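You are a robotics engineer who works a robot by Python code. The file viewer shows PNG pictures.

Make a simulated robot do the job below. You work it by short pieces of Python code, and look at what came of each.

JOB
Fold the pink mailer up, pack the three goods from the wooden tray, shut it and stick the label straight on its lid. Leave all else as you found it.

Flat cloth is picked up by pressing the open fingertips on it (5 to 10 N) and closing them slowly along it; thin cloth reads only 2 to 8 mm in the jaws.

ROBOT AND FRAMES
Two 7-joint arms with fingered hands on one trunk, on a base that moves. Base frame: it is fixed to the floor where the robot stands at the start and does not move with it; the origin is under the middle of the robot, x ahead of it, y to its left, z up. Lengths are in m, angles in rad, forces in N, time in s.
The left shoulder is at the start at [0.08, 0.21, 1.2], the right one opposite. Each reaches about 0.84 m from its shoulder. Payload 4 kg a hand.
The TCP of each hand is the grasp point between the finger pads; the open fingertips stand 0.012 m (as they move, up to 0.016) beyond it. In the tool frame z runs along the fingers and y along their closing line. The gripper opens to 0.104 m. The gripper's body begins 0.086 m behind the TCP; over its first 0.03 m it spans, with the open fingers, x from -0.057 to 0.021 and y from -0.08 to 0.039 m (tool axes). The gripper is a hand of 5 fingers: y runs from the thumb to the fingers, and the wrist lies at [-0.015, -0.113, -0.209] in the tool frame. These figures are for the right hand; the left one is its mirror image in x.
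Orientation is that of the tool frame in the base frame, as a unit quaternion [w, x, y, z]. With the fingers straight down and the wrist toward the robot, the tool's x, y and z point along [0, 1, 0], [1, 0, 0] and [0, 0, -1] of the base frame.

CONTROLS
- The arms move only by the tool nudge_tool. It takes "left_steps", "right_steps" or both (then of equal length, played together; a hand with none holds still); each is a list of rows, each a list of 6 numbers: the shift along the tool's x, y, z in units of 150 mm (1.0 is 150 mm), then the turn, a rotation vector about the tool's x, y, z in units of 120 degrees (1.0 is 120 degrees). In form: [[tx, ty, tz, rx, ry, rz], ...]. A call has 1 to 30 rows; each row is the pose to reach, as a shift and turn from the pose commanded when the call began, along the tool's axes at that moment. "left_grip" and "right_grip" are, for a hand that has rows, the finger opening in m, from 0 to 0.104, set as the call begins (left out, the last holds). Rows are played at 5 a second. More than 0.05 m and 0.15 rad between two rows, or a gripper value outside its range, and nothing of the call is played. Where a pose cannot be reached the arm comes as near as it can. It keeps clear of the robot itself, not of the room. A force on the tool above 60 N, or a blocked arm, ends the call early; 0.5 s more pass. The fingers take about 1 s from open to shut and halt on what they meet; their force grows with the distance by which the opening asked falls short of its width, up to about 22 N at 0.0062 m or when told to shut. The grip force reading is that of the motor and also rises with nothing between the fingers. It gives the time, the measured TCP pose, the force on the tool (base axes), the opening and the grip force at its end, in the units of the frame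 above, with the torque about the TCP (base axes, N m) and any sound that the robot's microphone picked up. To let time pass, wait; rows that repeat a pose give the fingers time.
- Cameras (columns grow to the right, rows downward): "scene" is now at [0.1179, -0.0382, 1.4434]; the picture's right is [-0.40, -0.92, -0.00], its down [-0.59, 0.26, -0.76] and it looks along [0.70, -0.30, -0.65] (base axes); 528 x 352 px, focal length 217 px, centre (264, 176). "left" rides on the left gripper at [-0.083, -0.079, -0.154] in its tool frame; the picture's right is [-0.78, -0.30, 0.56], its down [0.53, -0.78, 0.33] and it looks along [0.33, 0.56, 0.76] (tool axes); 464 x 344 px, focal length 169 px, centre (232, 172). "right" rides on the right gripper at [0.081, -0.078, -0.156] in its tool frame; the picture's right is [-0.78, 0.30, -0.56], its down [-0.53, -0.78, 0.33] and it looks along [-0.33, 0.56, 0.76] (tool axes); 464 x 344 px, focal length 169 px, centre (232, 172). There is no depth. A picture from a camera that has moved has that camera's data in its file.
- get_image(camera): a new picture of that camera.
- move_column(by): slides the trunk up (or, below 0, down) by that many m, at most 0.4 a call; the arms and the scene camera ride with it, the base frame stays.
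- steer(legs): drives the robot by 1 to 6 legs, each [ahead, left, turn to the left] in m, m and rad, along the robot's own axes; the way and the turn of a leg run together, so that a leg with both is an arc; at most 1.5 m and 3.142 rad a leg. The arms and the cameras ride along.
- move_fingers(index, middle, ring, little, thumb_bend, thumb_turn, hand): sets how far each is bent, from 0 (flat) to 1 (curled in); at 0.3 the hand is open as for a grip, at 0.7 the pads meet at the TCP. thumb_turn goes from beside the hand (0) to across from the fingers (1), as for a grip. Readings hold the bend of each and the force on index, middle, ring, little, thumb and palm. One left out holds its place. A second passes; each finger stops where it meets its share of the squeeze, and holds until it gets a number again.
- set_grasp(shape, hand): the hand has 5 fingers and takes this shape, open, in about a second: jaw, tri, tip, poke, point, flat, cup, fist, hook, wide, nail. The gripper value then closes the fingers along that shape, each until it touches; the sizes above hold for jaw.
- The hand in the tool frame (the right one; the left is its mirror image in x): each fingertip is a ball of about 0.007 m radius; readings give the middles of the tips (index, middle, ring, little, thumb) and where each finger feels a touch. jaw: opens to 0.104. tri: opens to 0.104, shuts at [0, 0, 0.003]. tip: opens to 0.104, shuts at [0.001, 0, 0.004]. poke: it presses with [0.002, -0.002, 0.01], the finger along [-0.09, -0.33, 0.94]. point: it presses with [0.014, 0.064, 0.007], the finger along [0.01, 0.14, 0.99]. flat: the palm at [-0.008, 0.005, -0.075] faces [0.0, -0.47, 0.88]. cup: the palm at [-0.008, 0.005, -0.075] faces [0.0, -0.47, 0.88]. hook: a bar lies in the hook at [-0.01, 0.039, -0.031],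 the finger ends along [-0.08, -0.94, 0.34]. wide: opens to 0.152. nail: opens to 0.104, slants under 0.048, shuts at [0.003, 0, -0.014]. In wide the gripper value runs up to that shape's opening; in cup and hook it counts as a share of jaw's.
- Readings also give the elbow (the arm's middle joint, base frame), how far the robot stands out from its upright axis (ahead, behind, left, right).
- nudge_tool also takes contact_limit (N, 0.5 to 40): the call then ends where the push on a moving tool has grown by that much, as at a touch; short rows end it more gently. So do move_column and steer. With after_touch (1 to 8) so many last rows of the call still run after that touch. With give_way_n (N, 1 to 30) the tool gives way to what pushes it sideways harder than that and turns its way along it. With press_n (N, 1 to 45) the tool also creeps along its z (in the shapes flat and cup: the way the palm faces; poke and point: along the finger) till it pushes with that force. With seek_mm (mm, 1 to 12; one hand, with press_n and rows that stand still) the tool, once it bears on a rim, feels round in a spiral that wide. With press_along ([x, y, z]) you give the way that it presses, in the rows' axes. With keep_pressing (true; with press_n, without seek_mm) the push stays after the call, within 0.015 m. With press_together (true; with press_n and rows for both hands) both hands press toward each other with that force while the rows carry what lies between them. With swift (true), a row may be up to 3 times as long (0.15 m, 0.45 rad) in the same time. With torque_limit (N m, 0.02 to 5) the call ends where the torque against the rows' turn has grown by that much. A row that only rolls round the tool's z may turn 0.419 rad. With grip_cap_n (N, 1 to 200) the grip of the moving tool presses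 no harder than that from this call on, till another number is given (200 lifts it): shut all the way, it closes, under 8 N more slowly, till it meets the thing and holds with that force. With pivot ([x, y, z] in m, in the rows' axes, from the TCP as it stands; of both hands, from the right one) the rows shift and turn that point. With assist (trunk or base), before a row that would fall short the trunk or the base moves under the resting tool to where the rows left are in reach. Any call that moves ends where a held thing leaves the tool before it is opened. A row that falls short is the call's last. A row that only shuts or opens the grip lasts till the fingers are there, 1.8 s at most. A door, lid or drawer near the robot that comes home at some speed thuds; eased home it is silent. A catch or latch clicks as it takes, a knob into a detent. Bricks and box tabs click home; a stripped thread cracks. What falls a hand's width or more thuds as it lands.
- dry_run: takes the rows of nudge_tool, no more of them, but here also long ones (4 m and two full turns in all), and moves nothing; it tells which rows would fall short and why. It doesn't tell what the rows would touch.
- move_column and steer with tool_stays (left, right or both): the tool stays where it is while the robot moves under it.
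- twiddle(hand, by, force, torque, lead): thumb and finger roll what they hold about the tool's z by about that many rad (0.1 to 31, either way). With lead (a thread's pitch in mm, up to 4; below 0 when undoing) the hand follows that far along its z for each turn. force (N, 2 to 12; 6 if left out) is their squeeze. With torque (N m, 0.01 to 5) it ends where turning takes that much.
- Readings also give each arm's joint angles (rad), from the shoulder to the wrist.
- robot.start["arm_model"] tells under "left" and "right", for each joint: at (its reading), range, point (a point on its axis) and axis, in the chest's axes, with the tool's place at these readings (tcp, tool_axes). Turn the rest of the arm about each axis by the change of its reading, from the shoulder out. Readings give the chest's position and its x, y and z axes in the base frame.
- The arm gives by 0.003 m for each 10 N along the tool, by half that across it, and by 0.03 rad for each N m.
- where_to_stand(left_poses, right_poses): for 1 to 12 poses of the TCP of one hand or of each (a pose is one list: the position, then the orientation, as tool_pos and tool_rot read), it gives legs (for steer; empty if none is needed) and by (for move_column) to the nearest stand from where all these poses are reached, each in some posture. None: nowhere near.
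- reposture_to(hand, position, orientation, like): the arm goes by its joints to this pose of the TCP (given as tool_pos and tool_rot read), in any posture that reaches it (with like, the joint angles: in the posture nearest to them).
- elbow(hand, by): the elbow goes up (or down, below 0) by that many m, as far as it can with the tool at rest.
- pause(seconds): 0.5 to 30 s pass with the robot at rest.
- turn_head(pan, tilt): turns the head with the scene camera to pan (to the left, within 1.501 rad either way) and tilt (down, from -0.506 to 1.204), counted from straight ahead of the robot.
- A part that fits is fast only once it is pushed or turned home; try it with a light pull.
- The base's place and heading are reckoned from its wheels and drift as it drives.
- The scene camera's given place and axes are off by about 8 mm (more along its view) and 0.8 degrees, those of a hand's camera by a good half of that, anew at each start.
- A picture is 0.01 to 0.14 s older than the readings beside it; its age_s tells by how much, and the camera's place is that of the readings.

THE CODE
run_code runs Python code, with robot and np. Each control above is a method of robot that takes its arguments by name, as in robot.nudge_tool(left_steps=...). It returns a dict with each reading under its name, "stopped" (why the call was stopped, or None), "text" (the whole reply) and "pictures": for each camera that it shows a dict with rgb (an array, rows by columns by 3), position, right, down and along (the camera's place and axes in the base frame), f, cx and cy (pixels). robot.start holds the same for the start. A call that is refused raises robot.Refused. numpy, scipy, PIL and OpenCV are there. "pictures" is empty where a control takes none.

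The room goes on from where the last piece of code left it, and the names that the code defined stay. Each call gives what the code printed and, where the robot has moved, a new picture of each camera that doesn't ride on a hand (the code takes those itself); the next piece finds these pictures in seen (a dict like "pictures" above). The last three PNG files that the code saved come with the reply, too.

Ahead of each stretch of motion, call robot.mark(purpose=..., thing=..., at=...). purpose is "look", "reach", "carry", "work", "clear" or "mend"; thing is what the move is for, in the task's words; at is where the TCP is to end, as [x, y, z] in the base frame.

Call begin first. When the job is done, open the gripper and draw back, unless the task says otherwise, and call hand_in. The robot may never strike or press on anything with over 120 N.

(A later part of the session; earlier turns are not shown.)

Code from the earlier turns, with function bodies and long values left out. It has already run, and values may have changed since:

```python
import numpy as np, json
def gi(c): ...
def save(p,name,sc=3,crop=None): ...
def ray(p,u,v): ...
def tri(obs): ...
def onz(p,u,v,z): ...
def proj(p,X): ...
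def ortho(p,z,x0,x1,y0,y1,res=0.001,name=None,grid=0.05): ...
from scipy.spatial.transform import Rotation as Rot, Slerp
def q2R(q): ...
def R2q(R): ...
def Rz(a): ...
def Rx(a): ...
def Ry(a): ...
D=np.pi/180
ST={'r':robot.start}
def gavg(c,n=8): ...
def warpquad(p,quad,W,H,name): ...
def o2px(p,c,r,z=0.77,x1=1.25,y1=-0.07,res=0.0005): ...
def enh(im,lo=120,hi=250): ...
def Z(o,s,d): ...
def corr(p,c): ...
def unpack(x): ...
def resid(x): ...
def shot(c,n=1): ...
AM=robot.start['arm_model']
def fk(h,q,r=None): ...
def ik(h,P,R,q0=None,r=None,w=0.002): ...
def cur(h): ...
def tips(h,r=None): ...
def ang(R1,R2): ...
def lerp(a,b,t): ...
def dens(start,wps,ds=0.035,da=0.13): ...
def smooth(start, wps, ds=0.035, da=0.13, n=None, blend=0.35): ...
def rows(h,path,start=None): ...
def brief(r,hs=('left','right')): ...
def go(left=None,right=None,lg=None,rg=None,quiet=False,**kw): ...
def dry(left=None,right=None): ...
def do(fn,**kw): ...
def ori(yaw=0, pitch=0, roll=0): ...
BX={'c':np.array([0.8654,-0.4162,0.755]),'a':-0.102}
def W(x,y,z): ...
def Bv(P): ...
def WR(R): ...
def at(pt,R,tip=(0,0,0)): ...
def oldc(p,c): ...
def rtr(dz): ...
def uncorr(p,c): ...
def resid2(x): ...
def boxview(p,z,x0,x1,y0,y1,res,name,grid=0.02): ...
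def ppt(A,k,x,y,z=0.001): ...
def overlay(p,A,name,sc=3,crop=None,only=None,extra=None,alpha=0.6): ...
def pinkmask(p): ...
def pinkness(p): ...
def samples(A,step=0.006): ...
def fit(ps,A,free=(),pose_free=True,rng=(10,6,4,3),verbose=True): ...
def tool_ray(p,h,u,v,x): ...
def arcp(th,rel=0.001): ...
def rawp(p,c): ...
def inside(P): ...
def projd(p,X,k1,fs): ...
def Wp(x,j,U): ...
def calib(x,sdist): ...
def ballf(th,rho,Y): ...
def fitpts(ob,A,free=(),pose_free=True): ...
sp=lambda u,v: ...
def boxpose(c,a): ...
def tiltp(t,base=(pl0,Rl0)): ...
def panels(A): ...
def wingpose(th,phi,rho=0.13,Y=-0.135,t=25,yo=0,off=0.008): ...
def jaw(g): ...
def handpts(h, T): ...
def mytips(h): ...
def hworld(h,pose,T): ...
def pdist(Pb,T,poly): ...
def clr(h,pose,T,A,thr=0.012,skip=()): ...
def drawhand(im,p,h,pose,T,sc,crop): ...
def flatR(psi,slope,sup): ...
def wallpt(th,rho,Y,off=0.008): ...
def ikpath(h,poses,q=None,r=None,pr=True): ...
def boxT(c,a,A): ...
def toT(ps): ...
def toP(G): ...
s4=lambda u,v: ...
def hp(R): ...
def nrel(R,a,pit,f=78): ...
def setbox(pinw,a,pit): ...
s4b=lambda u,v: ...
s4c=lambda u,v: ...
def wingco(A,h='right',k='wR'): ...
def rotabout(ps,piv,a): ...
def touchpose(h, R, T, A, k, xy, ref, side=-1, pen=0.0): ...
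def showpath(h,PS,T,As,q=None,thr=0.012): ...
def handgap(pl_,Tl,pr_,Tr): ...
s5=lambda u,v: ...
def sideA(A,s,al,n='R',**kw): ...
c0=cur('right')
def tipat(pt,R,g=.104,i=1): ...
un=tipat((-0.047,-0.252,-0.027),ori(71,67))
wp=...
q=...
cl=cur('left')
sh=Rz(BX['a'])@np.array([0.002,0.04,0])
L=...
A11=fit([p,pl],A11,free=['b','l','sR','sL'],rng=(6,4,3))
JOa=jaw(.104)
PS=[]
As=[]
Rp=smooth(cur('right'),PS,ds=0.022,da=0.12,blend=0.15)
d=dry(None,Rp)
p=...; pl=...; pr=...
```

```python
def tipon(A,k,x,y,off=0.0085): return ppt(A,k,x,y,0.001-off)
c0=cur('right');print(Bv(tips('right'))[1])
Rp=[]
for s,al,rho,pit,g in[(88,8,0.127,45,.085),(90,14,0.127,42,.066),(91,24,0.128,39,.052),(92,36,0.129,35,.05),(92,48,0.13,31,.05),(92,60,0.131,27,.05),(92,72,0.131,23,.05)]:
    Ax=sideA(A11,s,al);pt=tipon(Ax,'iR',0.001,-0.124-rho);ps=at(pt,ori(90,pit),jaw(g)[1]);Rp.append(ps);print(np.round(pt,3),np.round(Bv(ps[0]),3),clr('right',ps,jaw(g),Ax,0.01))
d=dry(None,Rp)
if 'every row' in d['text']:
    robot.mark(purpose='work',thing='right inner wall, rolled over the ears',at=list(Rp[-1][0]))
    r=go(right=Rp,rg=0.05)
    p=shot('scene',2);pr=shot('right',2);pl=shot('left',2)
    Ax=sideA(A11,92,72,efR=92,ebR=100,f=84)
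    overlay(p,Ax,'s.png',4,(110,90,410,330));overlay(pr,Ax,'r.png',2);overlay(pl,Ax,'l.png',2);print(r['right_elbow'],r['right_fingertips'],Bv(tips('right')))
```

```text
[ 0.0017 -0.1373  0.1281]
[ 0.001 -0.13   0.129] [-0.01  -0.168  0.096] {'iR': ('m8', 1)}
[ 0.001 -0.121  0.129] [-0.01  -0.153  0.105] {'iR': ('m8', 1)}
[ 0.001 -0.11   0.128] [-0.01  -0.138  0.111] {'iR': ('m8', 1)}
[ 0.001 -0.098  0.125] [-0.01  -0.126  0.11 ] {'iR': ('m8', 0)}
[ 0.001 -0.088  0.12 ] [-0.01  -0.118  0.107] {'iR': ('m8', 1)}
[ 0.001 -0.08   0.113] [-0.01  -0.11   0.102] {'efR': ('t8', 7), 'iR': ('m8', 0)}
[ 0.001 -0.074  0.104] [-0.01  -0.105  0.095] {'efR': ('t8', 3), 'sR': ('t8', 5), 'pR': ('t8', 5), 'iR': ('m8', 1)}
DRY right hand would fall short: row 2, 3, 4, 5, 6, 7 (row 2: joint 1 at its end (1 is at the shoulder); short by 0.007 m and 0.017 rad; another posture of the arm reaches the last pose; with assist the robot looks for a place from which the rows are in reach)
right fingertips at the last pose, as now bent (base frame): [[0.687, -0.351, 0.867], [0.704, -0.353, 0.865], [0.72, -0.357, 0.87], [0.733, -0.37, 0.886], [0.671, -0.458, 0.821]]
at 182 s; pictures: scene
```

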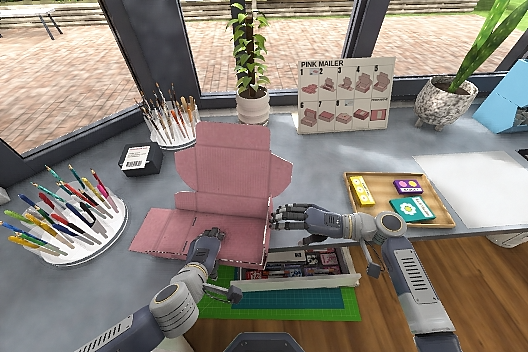

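```python
def selfmotion(h,ps,q0,steps=40,dq=0.12):
    lo,hi=np.array(AM[h]['range']).T;out={}
    for sg in(1,-1):
        q=np.array(q0,float);prev=None;tr=[]
        for i in range(steps):
            P,R,J=fk(h,q,ST['r']);Jm=np.zeros((6,7))
            for j in range(7):
                qq=q.copy();qq[j]+=1e-5;P2,R2,_=fk(h,qq,ST['r']);Jm[:,j]=np.r_[P2-P,Rot.from_matrix(R2@R.T).as_rotvec()]/1e-5
            n=np.linalg.svd(Jm)[2][-1]
            if prev is None: n=n*sg*np.sign(n[0])
            elif n@prev<0: n=-n
            prev=n;q2,e,J=ik(h,ps[0],ps[1],q+n*dq,w=0.0005)
            if e>0.002 or np.linalg.norm(q2-q)<dq*0.3: break
            q=q2;tr.append((np.round(q,2),np.round(J[3],3)))
        out[sg]=tr
    return out
o=selfmotion('right',cur('right'),ST['r']['right_joint angles'],steps=45,dq=0.15)
for sg in o:
    print(sg)
    for t in o[sg][::3]: print('  ',t)
print(ik('right',*cur('right'),[0.9,0.2,-0.8,1.5,1.6,-1.6,-1.5])[0::2][0],ik('right',*cur('right'),[0.9,0.2,-0.8,1.5,1.6,-1.6,-1.5])[2][3])
```

```text
1
   (array([-1.81, -0.45,  1.68,  1.53,  1.91, -1.32, -1.53]), array([ 0.337, -0.728,  0.879]))
   (array([-1.81, -0.66,  1.46,  1.53,  2.16, -1.14, -1.63]), array([ 0.346, -0.784,  0.914]))
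-1
   (array([-1.85, -0.36,  1.81,  1.53,  1.81, -1.41, -1.5 ]), array([ 0.337, -0.701,  0.867]))
[ 0.9345  0.188  -0.7758  1.5276  1.5994 -1.6063 -1.4762] [ 0.3467 -0.6408  0.8524]
at 182 s; pictures: none, as the robot has not moved
```

```python
m=AM['right'];print(np.round(m['axis'],3),np.round(m['point'],3),m['at'])
q=np.array(ST['r']['right_joint angles'])
for q2 in(-0.6,-0.35,-0.1,0.2,0.5):
    print(q2,[tuple(np.round(fk('right',np.r_[q1,q2,q[2:]],ST['r'])[2][3],2)) for q1 in(-1.8,-0.9,0,0.9,1.8)])
print(fk('right',q,ST['r'])[2])
dd=robot.dry_run(right_steps=rows('right',Rp));print(dd['text'])
```

```text
[[ 0.002 -0.001 -1.   ]
 [-0.621 -0.784 -0.   ]
 [ 0.151 -0.119 -0.981]
 [-0.736 -0.677 -0.031]
 [ 0.386 -0.456  0.802]
 [-0.399 -0.866 -0.301]
 [ 0.604 -0.001 -0.797]] [[ 0.078 -0.209  0.07 ]
 [ 0.078 -0.209  0.   ]
 [ 0.091 -0.22  -0.088]
 [ 0.11  -0.23  -0.298]
 [ 0.136 -0.262 -0.209]
 [ 0.214 -0.355 -0.045]
 [ 0.257 -0.356 -0.101]] [0.67038, 0.19146, 0.15952, 2.31064, 0.47578, -1.98845, -0.5236]
-0.6 [(np.float64(0.34), np.float64(-0.76), np.float64(0.9)), (np.float64(0.21), np.float64(-0.71), np.float64(0.9)), (np.float64(0.17), np.float64(-0.57), np.float64(0.9)), (np.float64(0.26), np.float64(-0.45), np.float64(0.9)), (np.float64(0.41), np.float64(-0.45), np.float64(0.9))]
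-0.35 [(np.float64(0.33), np.float64(-0.7), np.float64(0.87)), (np.float64(0.25), np.float64(-0.66), np.float64(0.87)), (np.float64(0.24), np.float64(-0.57), np.float64(0.87)), (np.float64(0.3), np.float64(-0.5), np.float64(0.87)), (np.float64(0.38), np.float64(-0.51), np.float64(0.87))]
-0.1 [(np.float64(0.32), np.float64(-0.63), np.float64(0.85)), (np.float64(0.3), np.float64(-0.6), np.float64(0.85)), (np.float64(0.31), np.float64(-0.58), np.float64(0.85)), (np.float64(0.34), np.float64(-0.57), np.float64(0.85)), (np.float64(0.36), np.float64(-0.58), np.float64(0.85))]
0.2 [(np.float64(0.31), np.float64(-0.54), np.float64(0.86)), (np.float64(0.37), np.float64(-0.54), np.float64(0.86)), (np.float64(0.4), np.float64(-0.58), np.float64(0.86)), (np.float64(0.39), np.float64(-0.64), np.float64(0.86)), (np.float64(0.34), np.float64(-0.66), np.float64(0.86))]
0.5 [(np.float64(0.29), np.float64(-0.46), np.float64(0.89)), (np.float64(0.42), np.float64(-0.48), np.float64(0.89)), (np.float64(0.48), np.float64(-0.59), np.float64(0.89)), (np.float64(0.43), np.float64(-0.71), np.float64(0.89)), (np.float64(0.31), np.float64(-0.74), np.float64(0.89))]
[[ 0.3356 -0.5975  1.2197]
 [ 0.3358 -0.5975  1.1497]
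 [ 0.3418 -0.6308  1.0663]
 [ 0.336  -0.7083  0.8702]
 [ 0.4315 -0.7029  0.8922]
 [ 0.6352 -0.7071  0.8996]
 [ 0.6496 -0.639   0.8922]]
right hand would fall short: row 2, 3, 4, 5, 6, 7 (row 2: joint 1 at its end (1 is at the shoulder); short by 0.007 m and 0.017 rad; another posture of the arm reaches the last pose; with assist the robot looks for a place from which the rows are in reach)
right fingertips at the last pose, as now bent (base frame): [[0.687, -0.351, 0.867], [0.704, -0.353, 0.866], [0.72, -0.357, 0.87], [0.733, -0.37, 0.886], [0.671, -0.458, 0.821]]
at 184 s; pictures: scene
```

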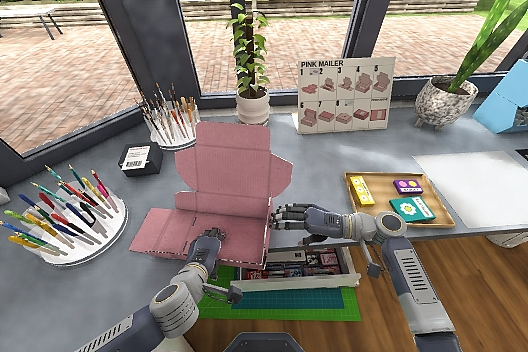

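```python
def jpath(h,q0,q1,n=10): return [fk(h,q0+(q1-q0)*t,ST['r']) for t in np.linspace(0,1,n+1)]
c0=cur('right');b0=Bv(c0[0]);q0=np.array(ST['r']['right_joint angles'])
for nm,ps in[('here',c0),('out',at(b0+[-0.01,-0.06,-0.012],ori(86,50))),('out2',at(b0+[-0.03,-0.08,-0.025],ori(80,52)))]:
    qa,e,_=ik('right',*ps,q0);qb,e2,_=ik('right',*ps,[0.9,0.2,-0.8,1.5,1.6,-1.6,-1.5])
    print(nm,np.round(qa,2),round(e,4),np.round(qb,2),round(e2,4))
    print('  ',[tuple(int(v) for v in np.round((Bv(P+R@JOa[1])-Bv(ps[0]+ps[1]@JOa[1]))*1000)) for P,R,_ in jpath('right',qa,qb,8)])
```

```text
here [-1.83 -0.39  1.77  1.53  1.84 -1.39 -1.51] 0.0 [ 0.93  0.19 -0.78  1.53  1.6  -1.61 -1.48] 0.0
   [(0, 0, 0), (-32, -1, -34), (-55, 13, -43), (-63, 34, -32), (-57, 50, -12), (-42, 56, 9), (-24, 50, 22), (-8, 31, 19), (0, 0, 0)]
out [-1.55 -0.33  1.72  1.49  1.84 -1.57 -1.6 ] 0.0 [ 1.09  0.13 -0.67  1.49  1.6  -1.79 -1.56] 0.0
   [(0, 0, 0), (-26, 6, -22), (-41, 21, -28), (-45, 37, -20), (-38, 48, -7), (-26, 50, 7), (-13, 43, 15), (-3, 25, 13), (0, 0, 0)]
out2 [-1.16 -0.42  1.32  1.53  1.97 -1.47 -1.71] 0.0001 [ 1.15 -0.01 -0.54  1.53  1.53 -1.89 -1.63] 0.0
   [(0, 0, 0), (-23, 7, -17), (-37, 21, -22), (-41, 34, -17), (-36, 43, -8), (-26, 45, 2), (-15, 38, 8), (-5, 23, 7), (0, 0, 0)]
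at 184 s; pictures: none, as the robot has not moved
```

```python
out=at(b0+[-0.004,-0.08,-0.012],ori(85,50))
Rp=smooth(c0,[at(b0+[0,-0.04,-0.003],ori(88,48)),out],n=4)
d=dry(None,Rp)
robot.mark(purpose='mend',thing='right arm posture (shoulder joint at its limit)',at=list(out[0]))
r=go(right=Rp)
end=at(b0+[0.004,-0.06,-0.006],ori(87,49))
qb,e2,_=ik('right',*end,[1.0,0.15,-0.7,1.5,1.6,-1.7,-1.5]);print(np.round(qb,2),e2)
print([tuple(np.round(Bv(P+R@JOa[1]),3)) for P,R,_ in jpath('right',np.array(r['right_joint angles']),qb,8)])
p=shot('scene',1);pl=shot('left',1);save(p,'s.png',4,(110,90,410,330));save(pl,'l.png',2)
```

```text
DRY every row is in reach
right fingertips at the last pose, as now bent (base frame): [[0.653, -0.518, 0.871], [0.669, -0.521, 0.87], [0.685, -0.528, 0.873], [0.695, -0.548, 0.883], [0.637, -0.592, 0.781]]
t 187.8 stopped: None
  left pos [0.6637, -0.2801, 0.7462] F [0.1, 0.9, 17.6] T [0.05, -1.09, 0.04] gap 0.0966 ff [0.0, 17.1, 0.0, 0.0, 0.3, 0.3] q [-1.431, -0.656, 0.586, 2.059, 2.679, 0.96, -2.007]
  right pos [0.6458, -0.5579, 0.8269] F [0.0, -0.6, 0.1] T [0.01, -0.01, 0.03] gap 0.0958 ff [0.2, 0.0, 0.1, 0.1, 0.0, 0.1] q [-1.532, -0.361, 1.745, 1.456, 1.878, -1.597, -1.62]
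  > left_touch: [-, [0.0089, 0.0617, 0.0113], -, -, -]
  > right joints allow a turn about the tool's z of: [0.349, -0.524]
[ 1.03  0.2  -0.67  1.46  1.63 -1.75 -1.54] 3.1060163588493647e-06
[(np.float64(-0.002), np.float64(-0.223), np.float64(0.118)), (np.float64(-0.03), np.float64(-0.21), np.float64(0.095)), (np.float64(-0.046), np.float64(-0.188), np.float64(0.091)), (np.float64(-0.047), np.float64(-0.165), np.float64(0.101)), (np.float64(-0.038), np.float64(-0.15), np.float64(0.119)), (np.float64(-0.023), np.float64(-0.145), np.float64(0.136)), (np.float64(-0.008), np.float64(-0.152), np.float64(0.145)), (np.float64(0.004), np.float64(-0.171), np.float64(0.142)), (np.float64(0.008), np.float64(-0.199), np.float64(0.125))]
at 188 s; pictures: scene, s.png, l.png
```

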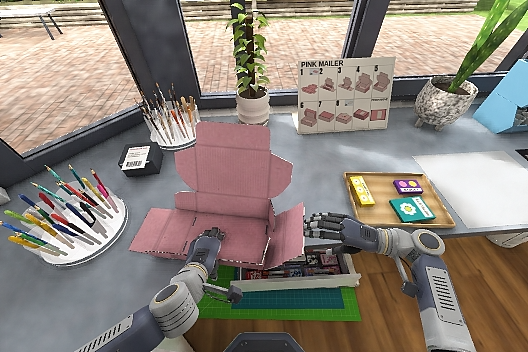

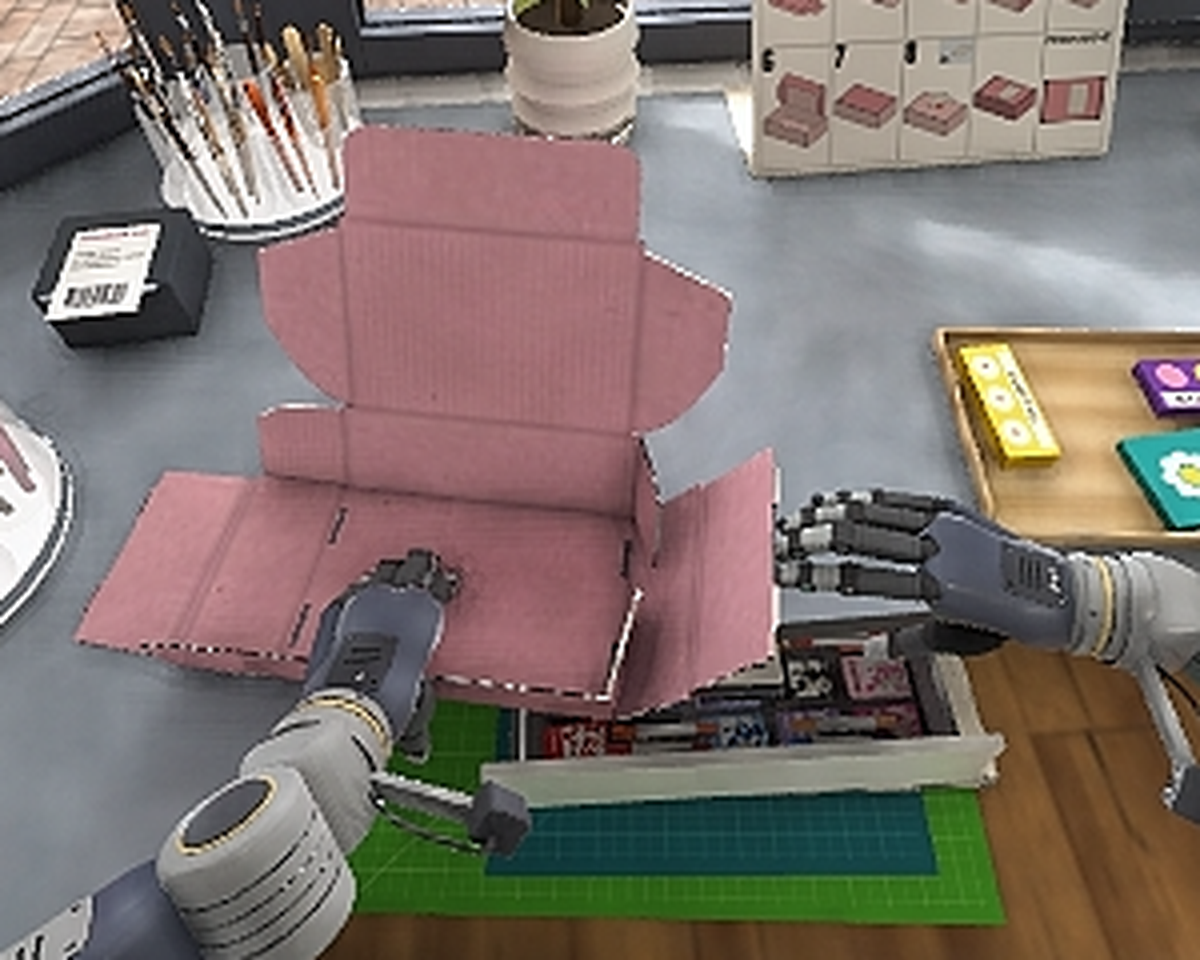

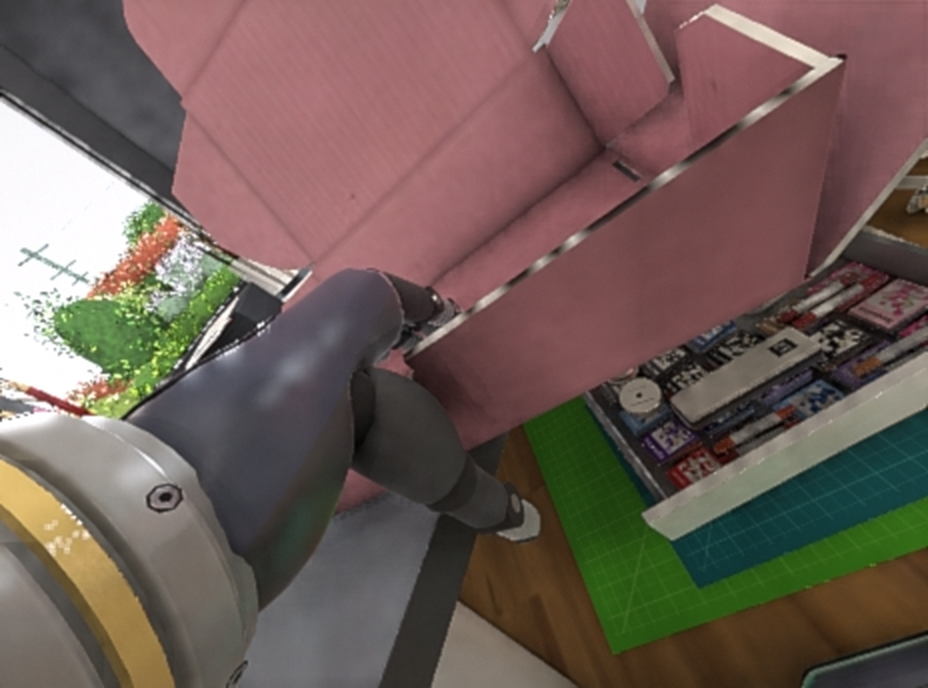

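```python
end=at(b0+[0.004,-0.06,-0.028],ori(87,49))
qb,e2,_=ik('right',*end,[1.0,0.15,-0.7,1.5,1.6,-1.7,-1.5]);print(np.round(qb,2),e2)
r=do('reposture_to',hand='right',position=[float(v) for v in end[0]],orientation=[float(v) for v in R2q(end[1])],like=[float(v) for v in qb])
p=shot('scene',2);pl=shot('left',2);pr=shot('right',1)
Ax=fit([p],sideA(A11,52,8),free=['sR','b','l'],rng=(6,4,3))
overlay(p,Ax,'s.png',4,(110,90,410,330));overlay(pr,Ax,'r.png',2);print(Bv(tips('right')))
```

```text
[ 1.03  0.19 -0.68  1.39  1.61 -1.75 -1.61] 5.947591690286845e-06
t 195.6 stopped: None
  left pos [0.6639, -0.2803, 0.7463] F [0.7, 0.3, 16.9] T [0.0, -1.11, 0.06] gap 0.0955 ff [0.1, 17.8, 0.1, 0.0, 0.0, 0.1] q [-1.431, -0.656, 0.585, 2.058, 2.677, 0.956, -2.005]
  right pos [0.66, -0.538, 0.8122] F [0.8, 0.2, 0.3] T [0.03, 0.01, 0.02] gap 0.0987 ff [0.1, 0.3, 0.0, 0.0, 0.1, 0.1] q [0.995, 0.18, -0.628, 1.393, 1.6, -1.766, -1.618]
  > left_touch: [-, [0.0099, 0.0621, 0.0114], -, -, -]
  > right_touch: [-, [-0.01, 0.0727, -0.0099], -, -, -]
fit [ 0.7164 -0.3063  0.7515] -10.93 {'sR': 54.8, 'b': 62.4, 'l': -0.8} n [348] med 0.46
[[-0.0147 -0.1972  0.1031]
 [ 0.0027 -0.1975  0.1027]
 [ 0.0192 -0.2009  0.1051]
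 [ 0.033  -0.2185  0.1163]
 [-0.0136 -0.2753  0.0144]]
at 197 s; pictures: scene, s.png, r.png
```

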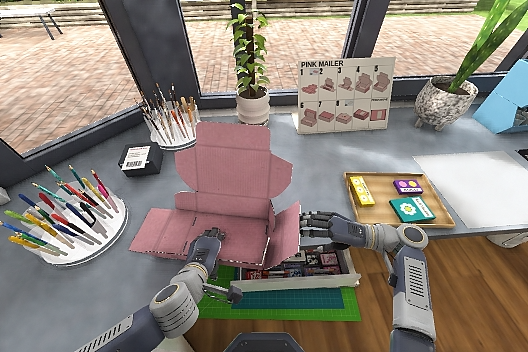

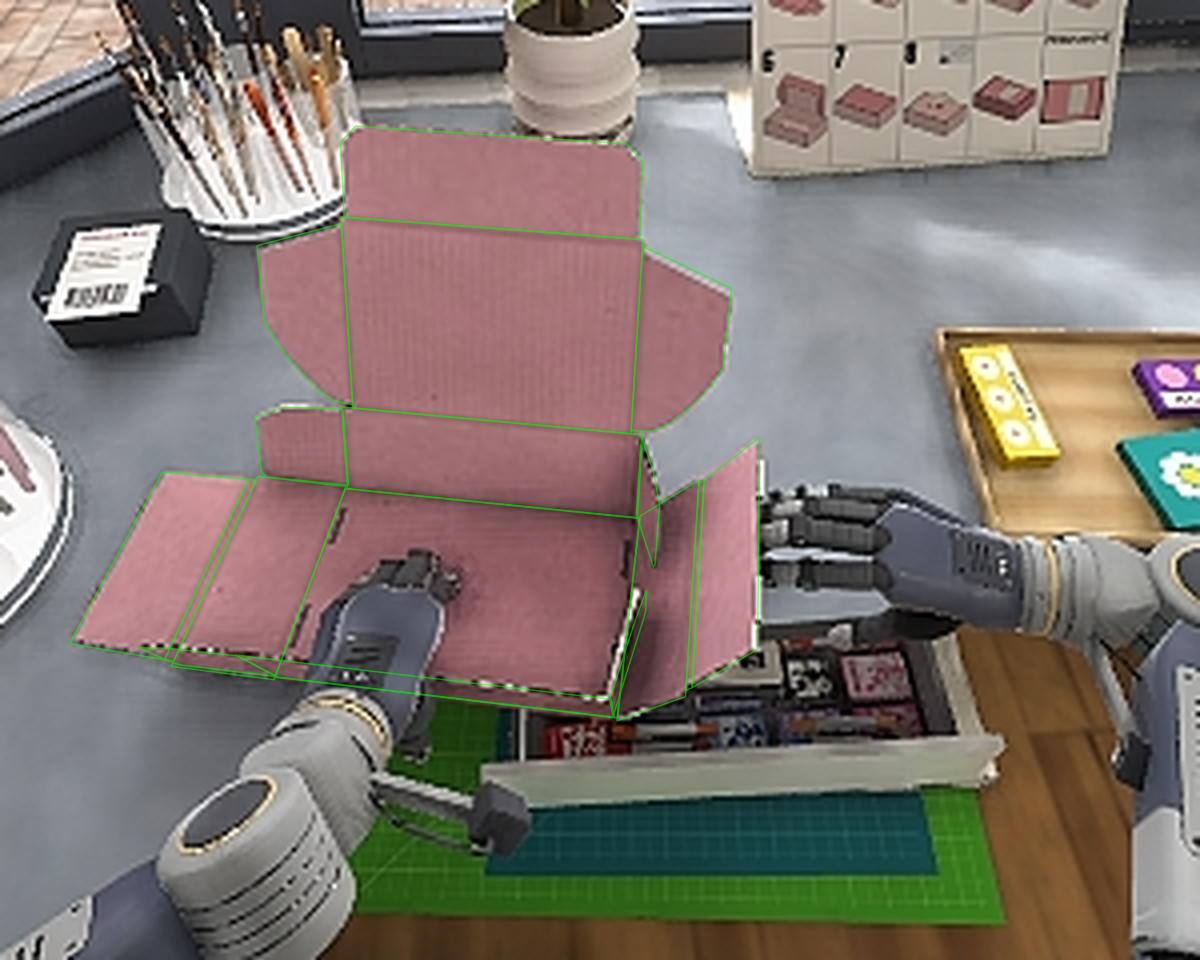

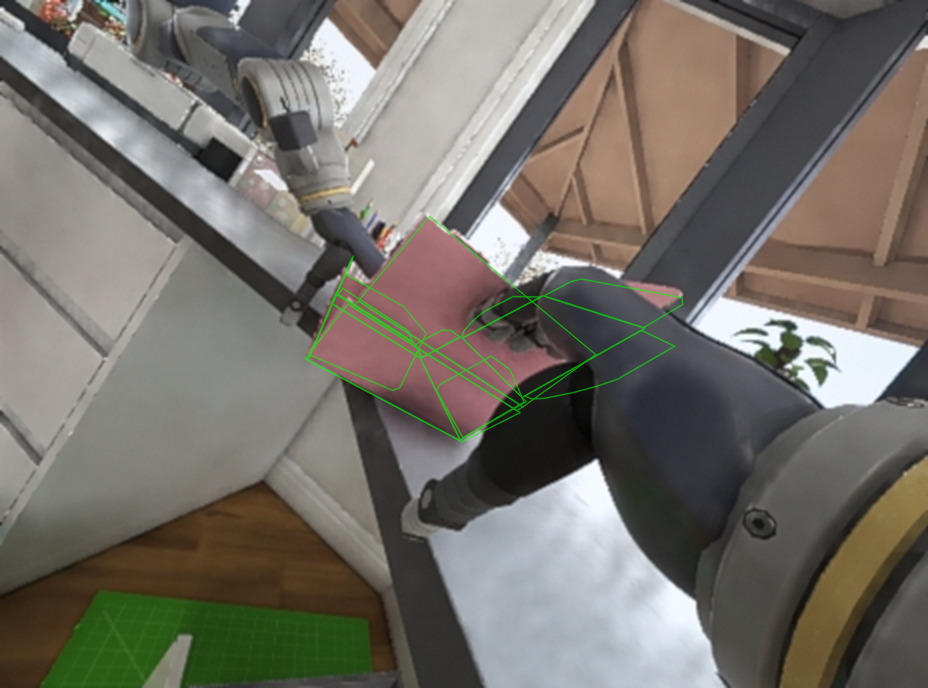

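```python
BX['c']=np.array([0.7153,-0.3051,0.7515]);BX['a']=-11.3*D
Rp=[]
for s,al,rho,pit,g in[(63,6,0.125,49,.082),(72,7,0.125,48,.062),(81,8,0.126,46,.05),(87,14,0.127,43,.05),(90,25,0.128,39,.05),(92,37,0.129,35,.05),(92,49,0.13,31,.05),(92,61,0.131,27,.05),(92,73,0.131,23,.05)]:
    Ax=sideA(A11,s,al);pt=tipon(Ax,'iR',0.001,-0.124-rho);ps=at(pt,ori(90,pit),jaw(g)[1]);Rp.append(ps)
print([np.round(Bv(ps[0]),3) for ps in [cur('right')]+Rp])
d=dry(None,Rp)
if 'every row' in d['text']:
    robot.mark(purpose='work',thing='right inner wall, rolled over the ears',at=list(Rp[-1][0]))
    r=go(right=Rp,rg=0.05)
    p=shot('scene',2);pr=shot('right',2);pl=shot('left',2)
    Ax=sideA(A11,92,72,efR=92,ebR=100,f=84)
    overlay(p,Ax,'s.png',4,(110,90,410,330));overlay(pr,Ax,'r.png',2);overlay(pl,Ax,'l.png',2);print(r['right_elbow'],r['right_fingertips'],Bv(tips('right')))
```

```text
[array([-0.009, -0.239,  0.061]), array([-0.01 , -0.219,  0.078]), array([-0.01 , -0.194,  0.094]), array([-0.01 , -0.171,  0.106]), array([-0.01 , -0.154,  0.11 ]), array([-0.01 , -0.139,  0.111]), array([-0.01 , -0.125,  0.11 ]), array([-0.01 , -0.117,  0.107]), array([-0.01 , -0.109,  0.102]), array([-0.01 , -0.104,  0.095])]
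DRY every row is in reach
right fingertips at the last pose, as now bent (base frame): [[0.691, -0.351, 0.866], [0.708, -0.353, 0.865], [0.724, -0.357, 0.869], [0.737, -0.37, 0.885], [0.675, -0.458, 0.821]]
t 201.4 stopped: None
  left pos [0.6638, -0.2803, 0.7462] F [0.0, 0.1, 16.7] T [-0.03, -1.18, 0.03] gap 0.0928 ff [0.0, 17.2, 0.1, 0.0, 0.8, 0.1] q [-1.429, -0.656, 0.583, 2.058, 2.676, 0.958, -2.004]
  right pos [0.6857, -0.4066, 0.8479] F [-0.1, -2.6, 3.6] T [0.12, -0.04, 0.02] gap 0.051 ff [1.3, 2.7, 0.0, 0.0, 0.1, 0.0] q [0.585, 0.365, -0.846, 1.723, 1.196, -1.396, -0.998]
  > left_touch: [-, [0.0102, 0.0621, 0.011], -, -, [-0.0099, -0.019, -0.0748]]
  > right_touch: [[0.0099, 0.0358, 0.012], [-0.0066, 0.0325, 0.0126], -, -, -]
  > right joints allow a turn about the tool's z of: [2.269, -2.793]
[0.4021, -0.6672, 0.8659] [[0.0056, 0.0347, 0.004], [-0.011, 0.0334, 0.0037], [-0.028, 0.0317, 0.0009], [-0.0427, 0.0341, -0.012], [0.0004, -0.0335, 0.0025]] [[-0.0146 -0.0718  0.1063]
 [ 0.002  -0.0732  0.106 ]
 [ 0.019  -0.0759  0.1079]
 [ 0.0337 -0.0788  0.1207]
 [-0.0097 -0.1352  0.081 ]]
at 203 s; pictures: scene, s.png, r.png, l.png
```

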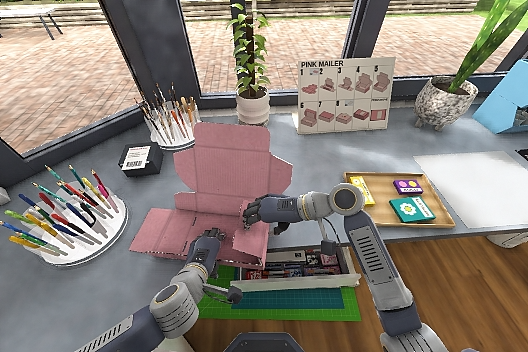

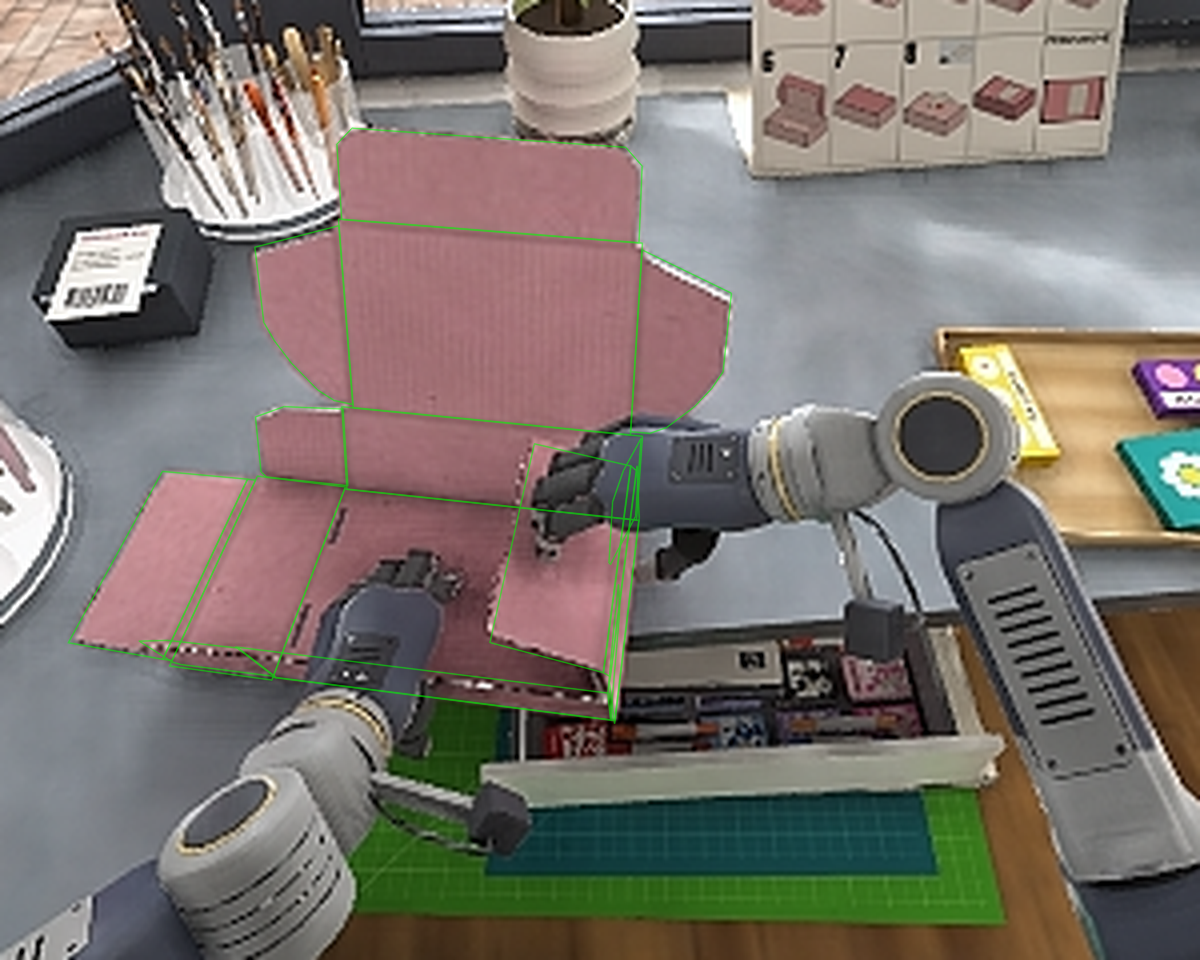

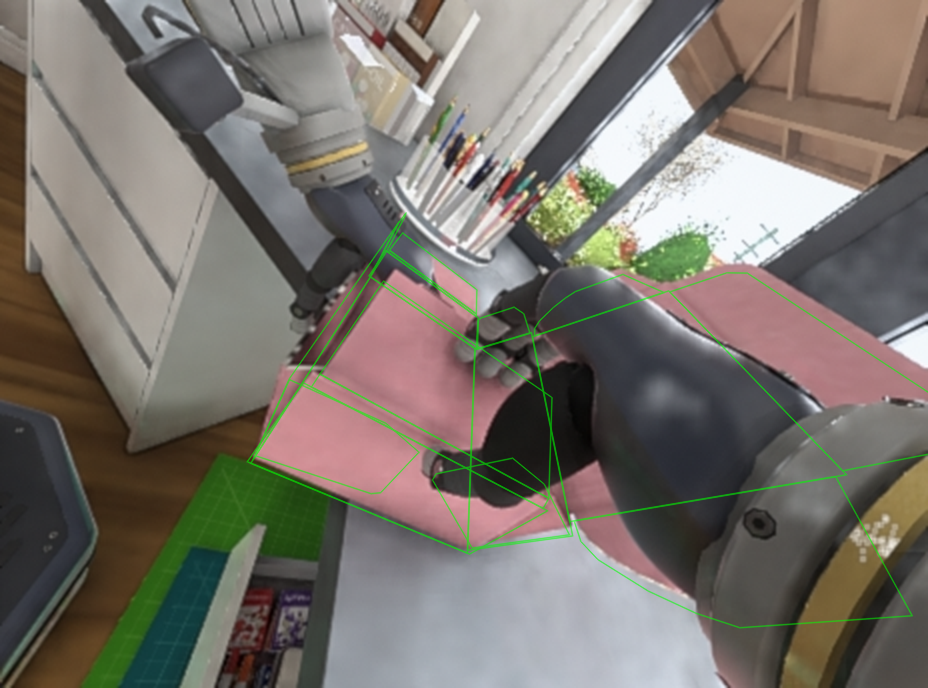

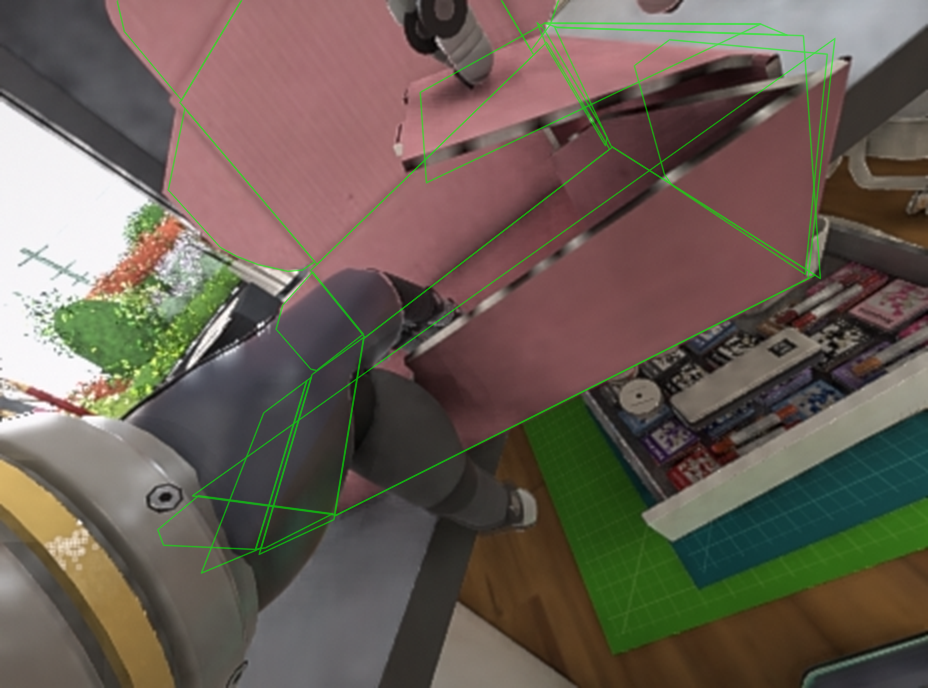

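```python
s4d=lambda u,v:np.array([110+u/4,90+v/4])
ob=[(pl,'iR',(-.0745,-.281),np.array([405,162])/2),(pl,'iR',(.0745,-.281),np.array([412,86])/2),(pl,'sR',(-.079,-.2005),np.array([778,66])/2),(pr,'iR',(-.0745,-.281),np.array([391,271])/2),(p,'iR',(-.0745,-.281),s4d(489,637)),(p,'iR',(.0745,-.281),s4d(533,442)),(pl,'efR',(-.138,-.1965),np.array([553,132])/2),(pl,'f',(-.155,-.122),np.array([846,62])/2),(pr,'base',(-.079,-.124),np.array([250,460])/2),(pr,'base',(.079,-.124),np.array([469,551])/2)]
Ax=fitpts(ob,dict(sideA(A11,98,66),efR=120,ebR=105,f=84),free=['sR','iR','efR','f'],pose_free=False)
overlay(pl,Ax,'l.png',2);overlay(pr,Ax,'r.png',2);print(wingco(Ax,k='iR'))
```

```text
fitpts [ 0.7153 -0.3051  0.7515] -11.3 {'sR': 95.1, 'iR': 30.1, 'efR': 118.8, 'f': 81.5} [ -1.8   1.5  -1.3  -1.4  -3.1  -6.   -0.6   0.5  -0.8   0.2  -0.4  -0.9
   4.1   2.9   2.9 -10.1   0.4   1.6  -0.8   1.1]
[[-0.0146 -0.2544 -0.0056]
 [ 0.002  -0.253  -0.0059]
 [ 0.019  -0.2512 -0.0087]
 [ 0.0337 -0.2532 -0.0217]
 [-0.0097 -0.1862 -0.0057]]
at 203 s; pictures: l.png, r.png
```

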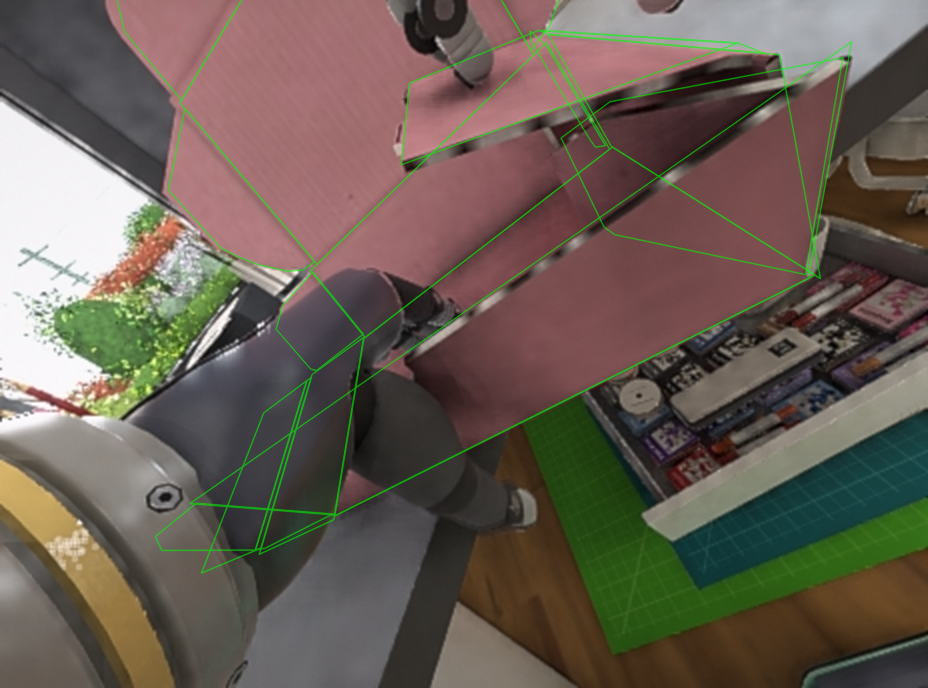

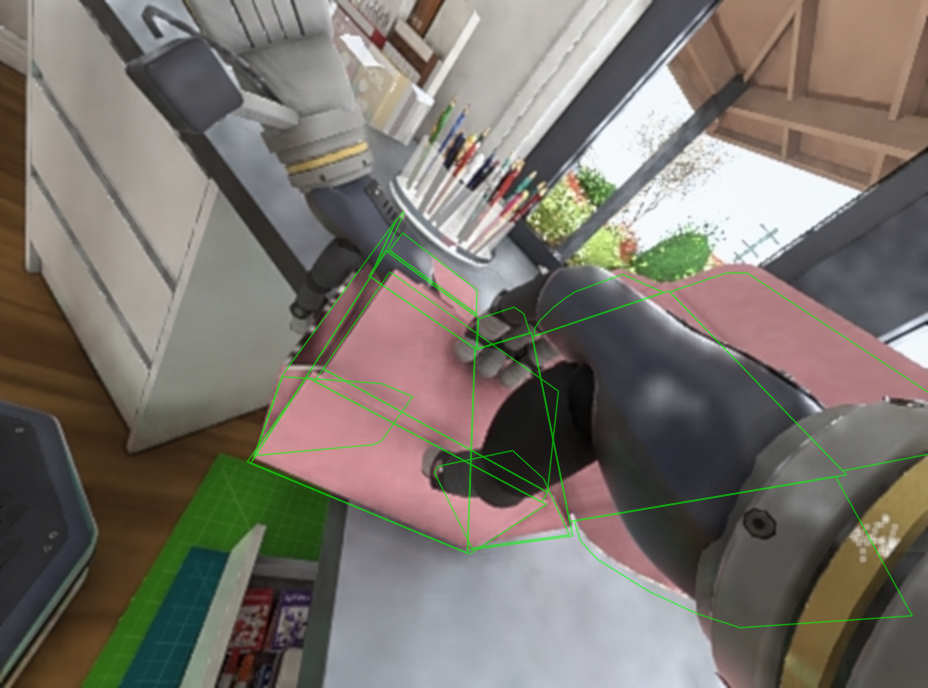

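```python
J50=mytips('right')
Rp=[]
for s,al,rho,pit in[(93,75,0.129,20),(91,87,0.13,16),(90,99,0.131,12),(89,110,0.132,8),(89,120,0.134,5)]:
    Ax=sideA(A11,s,al);pt=tipon(Ax,'iR',0.002,-0.124-rho,0.008);ps=at(pt,ori(90,pit),J50[1]);Rp.append(ps);print(np.round(pt,3),np.round(Bv(ps[0]+ps[1]@J50[4]),3),clr('right',ps,J50,sideA(A11,s,al,efR=92,ebR=92,b=80),0.01))
d=dry(None,Rp)
if 'every row' in d['text']:
    r=go(right=Rp)
    p=shot('scene',1);pr=shot('right',1);pl=shot('left',1)
    Ax=sideA(A11,90,118,efR=100,ebR=100,f=84)
    overlay(p,Ax,'s.png',4,(110,90,410,330));overlay(pr,Ax,'r.png',2);overlay(pl,Ax,'l.png',2);print(Bv(tips('right')))
```

```text
[ 0.002 -0.073  0.1  ] [-0.009 -0.136  0.078] {'sR': ('t8', 8), 'pR': ('t8', 8), 'iR': ('i8', 0)}
[ 0.002 -0.072  0.092] [-0.009 -0.136  0.075] {'sR': ('t8', 5), 'pR': ('t8', 6), 'iR': ('m8', 0)}
[ 0.002 -0.071  0.083] [-0.009 -0.136  0.07 ] {'sR': ('t8', 4), 'pR': ('t8', 6), 'iR': ('m8', 0)}
[ 0.002 -0.071  0.073] [-0.009 -0.138  0.065] {'sR': ('t8', 5), 'pR': ('t8', 9), 'iR': ('m8', 0)}
[ 0.002 -0.071  0.064] [-0.009 -0.138  0.059] {'sR': ('t8', 5), 'iR': ('m8', 0)}
DRY every row is in reach
right fingertips at the last pose, as now bent (base frame): [[0.685, -0.372, 0.814], [0.703, -0.375, 0.813], [0.719, -0.379, 0.816], [0.734, -0.381, 0.829], [0.68, -0.437, 0.808]]
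t 206.6 stopped: None
  left pos [0.664, -0.2797, 0.7468] F [2.2, 0.4, 16.0] T [0.02, -1.02, 0.0] gap 0.102 ff [0.0, 16.1, 0.0, 0.0, 0.3, 0.5] q [-1.433, -0.654, 0.59, 2.054, 2.684, 0.956, -2.011]
  right pos [0.6862, -0.401, 0.8346] F [-0.2, 0.2, 39.2] T [1.42, -0.12, 0.06] gap 0.0519 ff [24.5, 14.8, 0.0, 0.0, 0.0, 0.0] q [0.469, 0.517, -0.937, 1.71, 1.021, -1.431, -0.775]
  > left_touch: [-, [0.0109, 0.0627, 0.0107], -, -, -]
  > right_touch: [[0.0098, 0.0348, 0.0111], [-0.0087, 0.0333, 0.0117], -, -, -]
  > right joints allow a turn about the tool's z of: [2.094, -2.793]
[[-0.0154 -0.0665  0.0839]
 [ 0.0014 -0.065   0.0846]
 [ 0.0182 -0.0682  0.0871]
 [ 0.0327 -0.0676  0.1004]
 [-0.01   -0.1325  0.0758]]
at 207 s; pictures: scene, s.png, r.png, l.png
```

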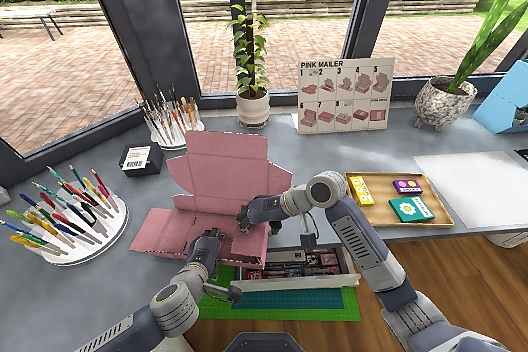

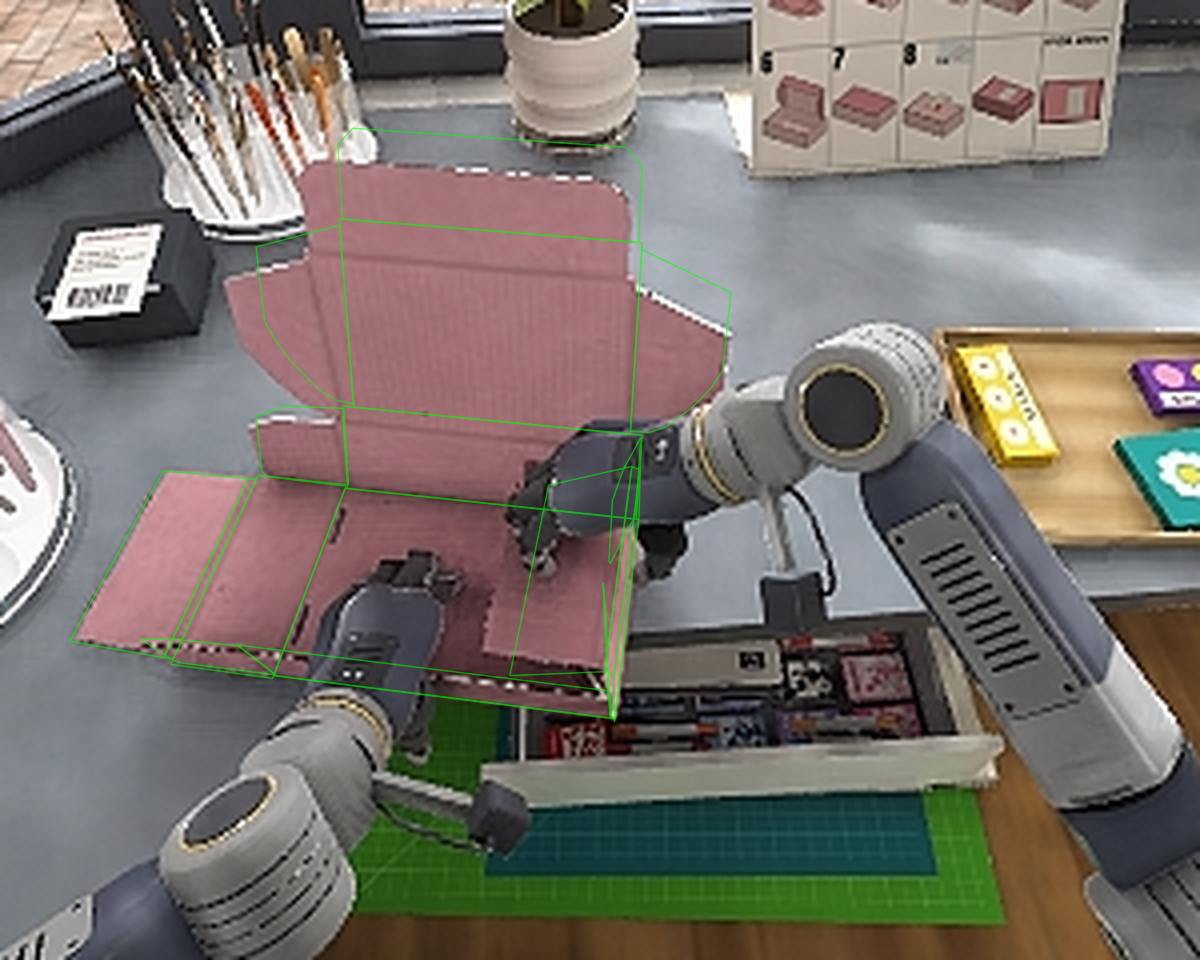

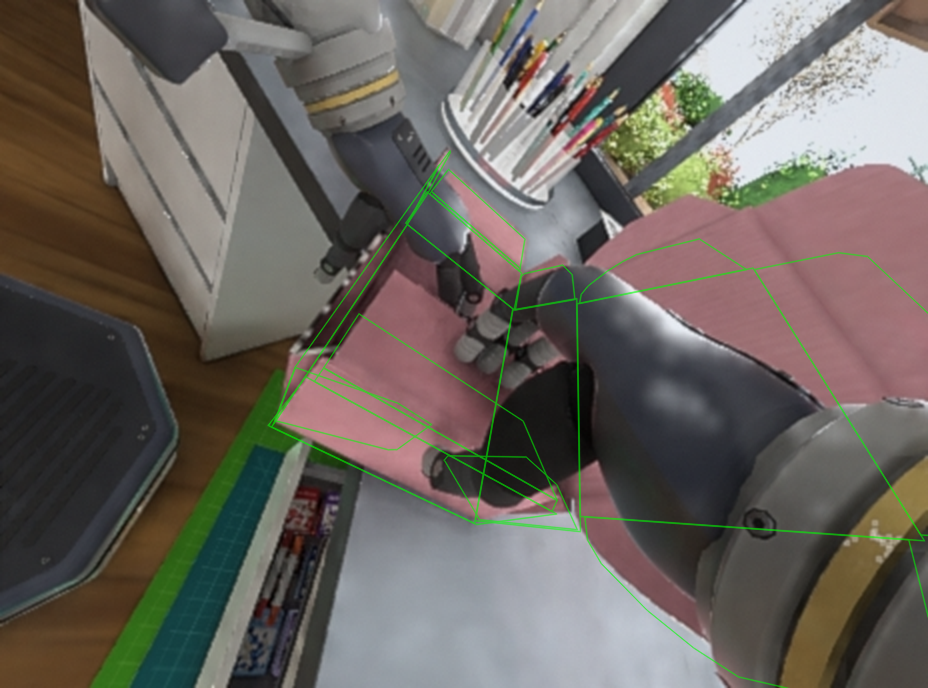

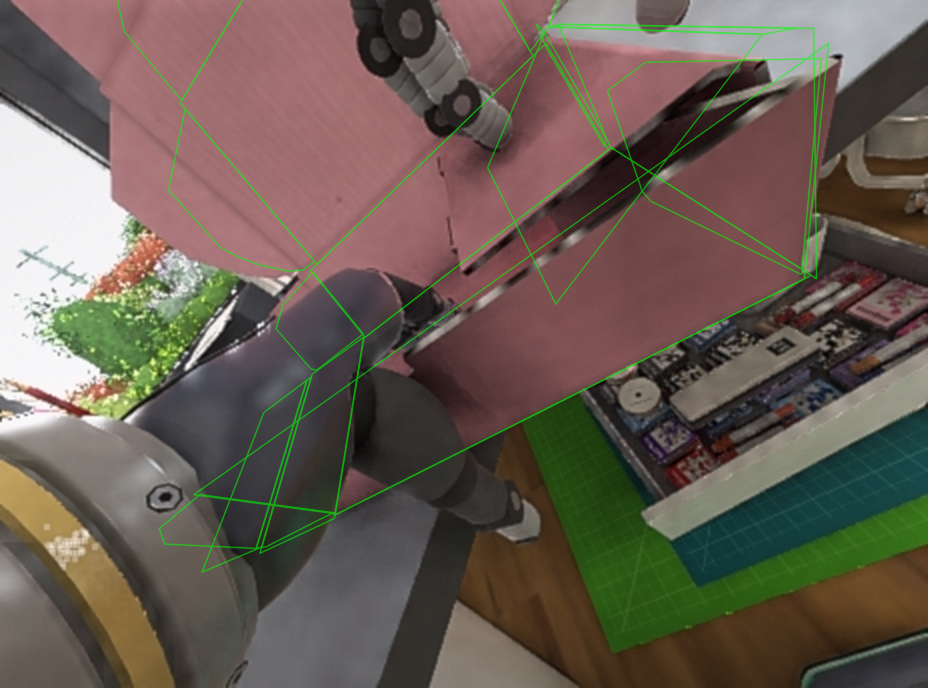

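```python
ps_=shot('scene',3);pl_=shot('left',3);pr_=shot('right',3)
save(ps_,'a.png',4,(110,90,410,330));save(pl_,'b.png',2.5);save(pr_,'c.png',2.5)
```

```text
at 207 s; pictures: a.png, b.png, c.png
```

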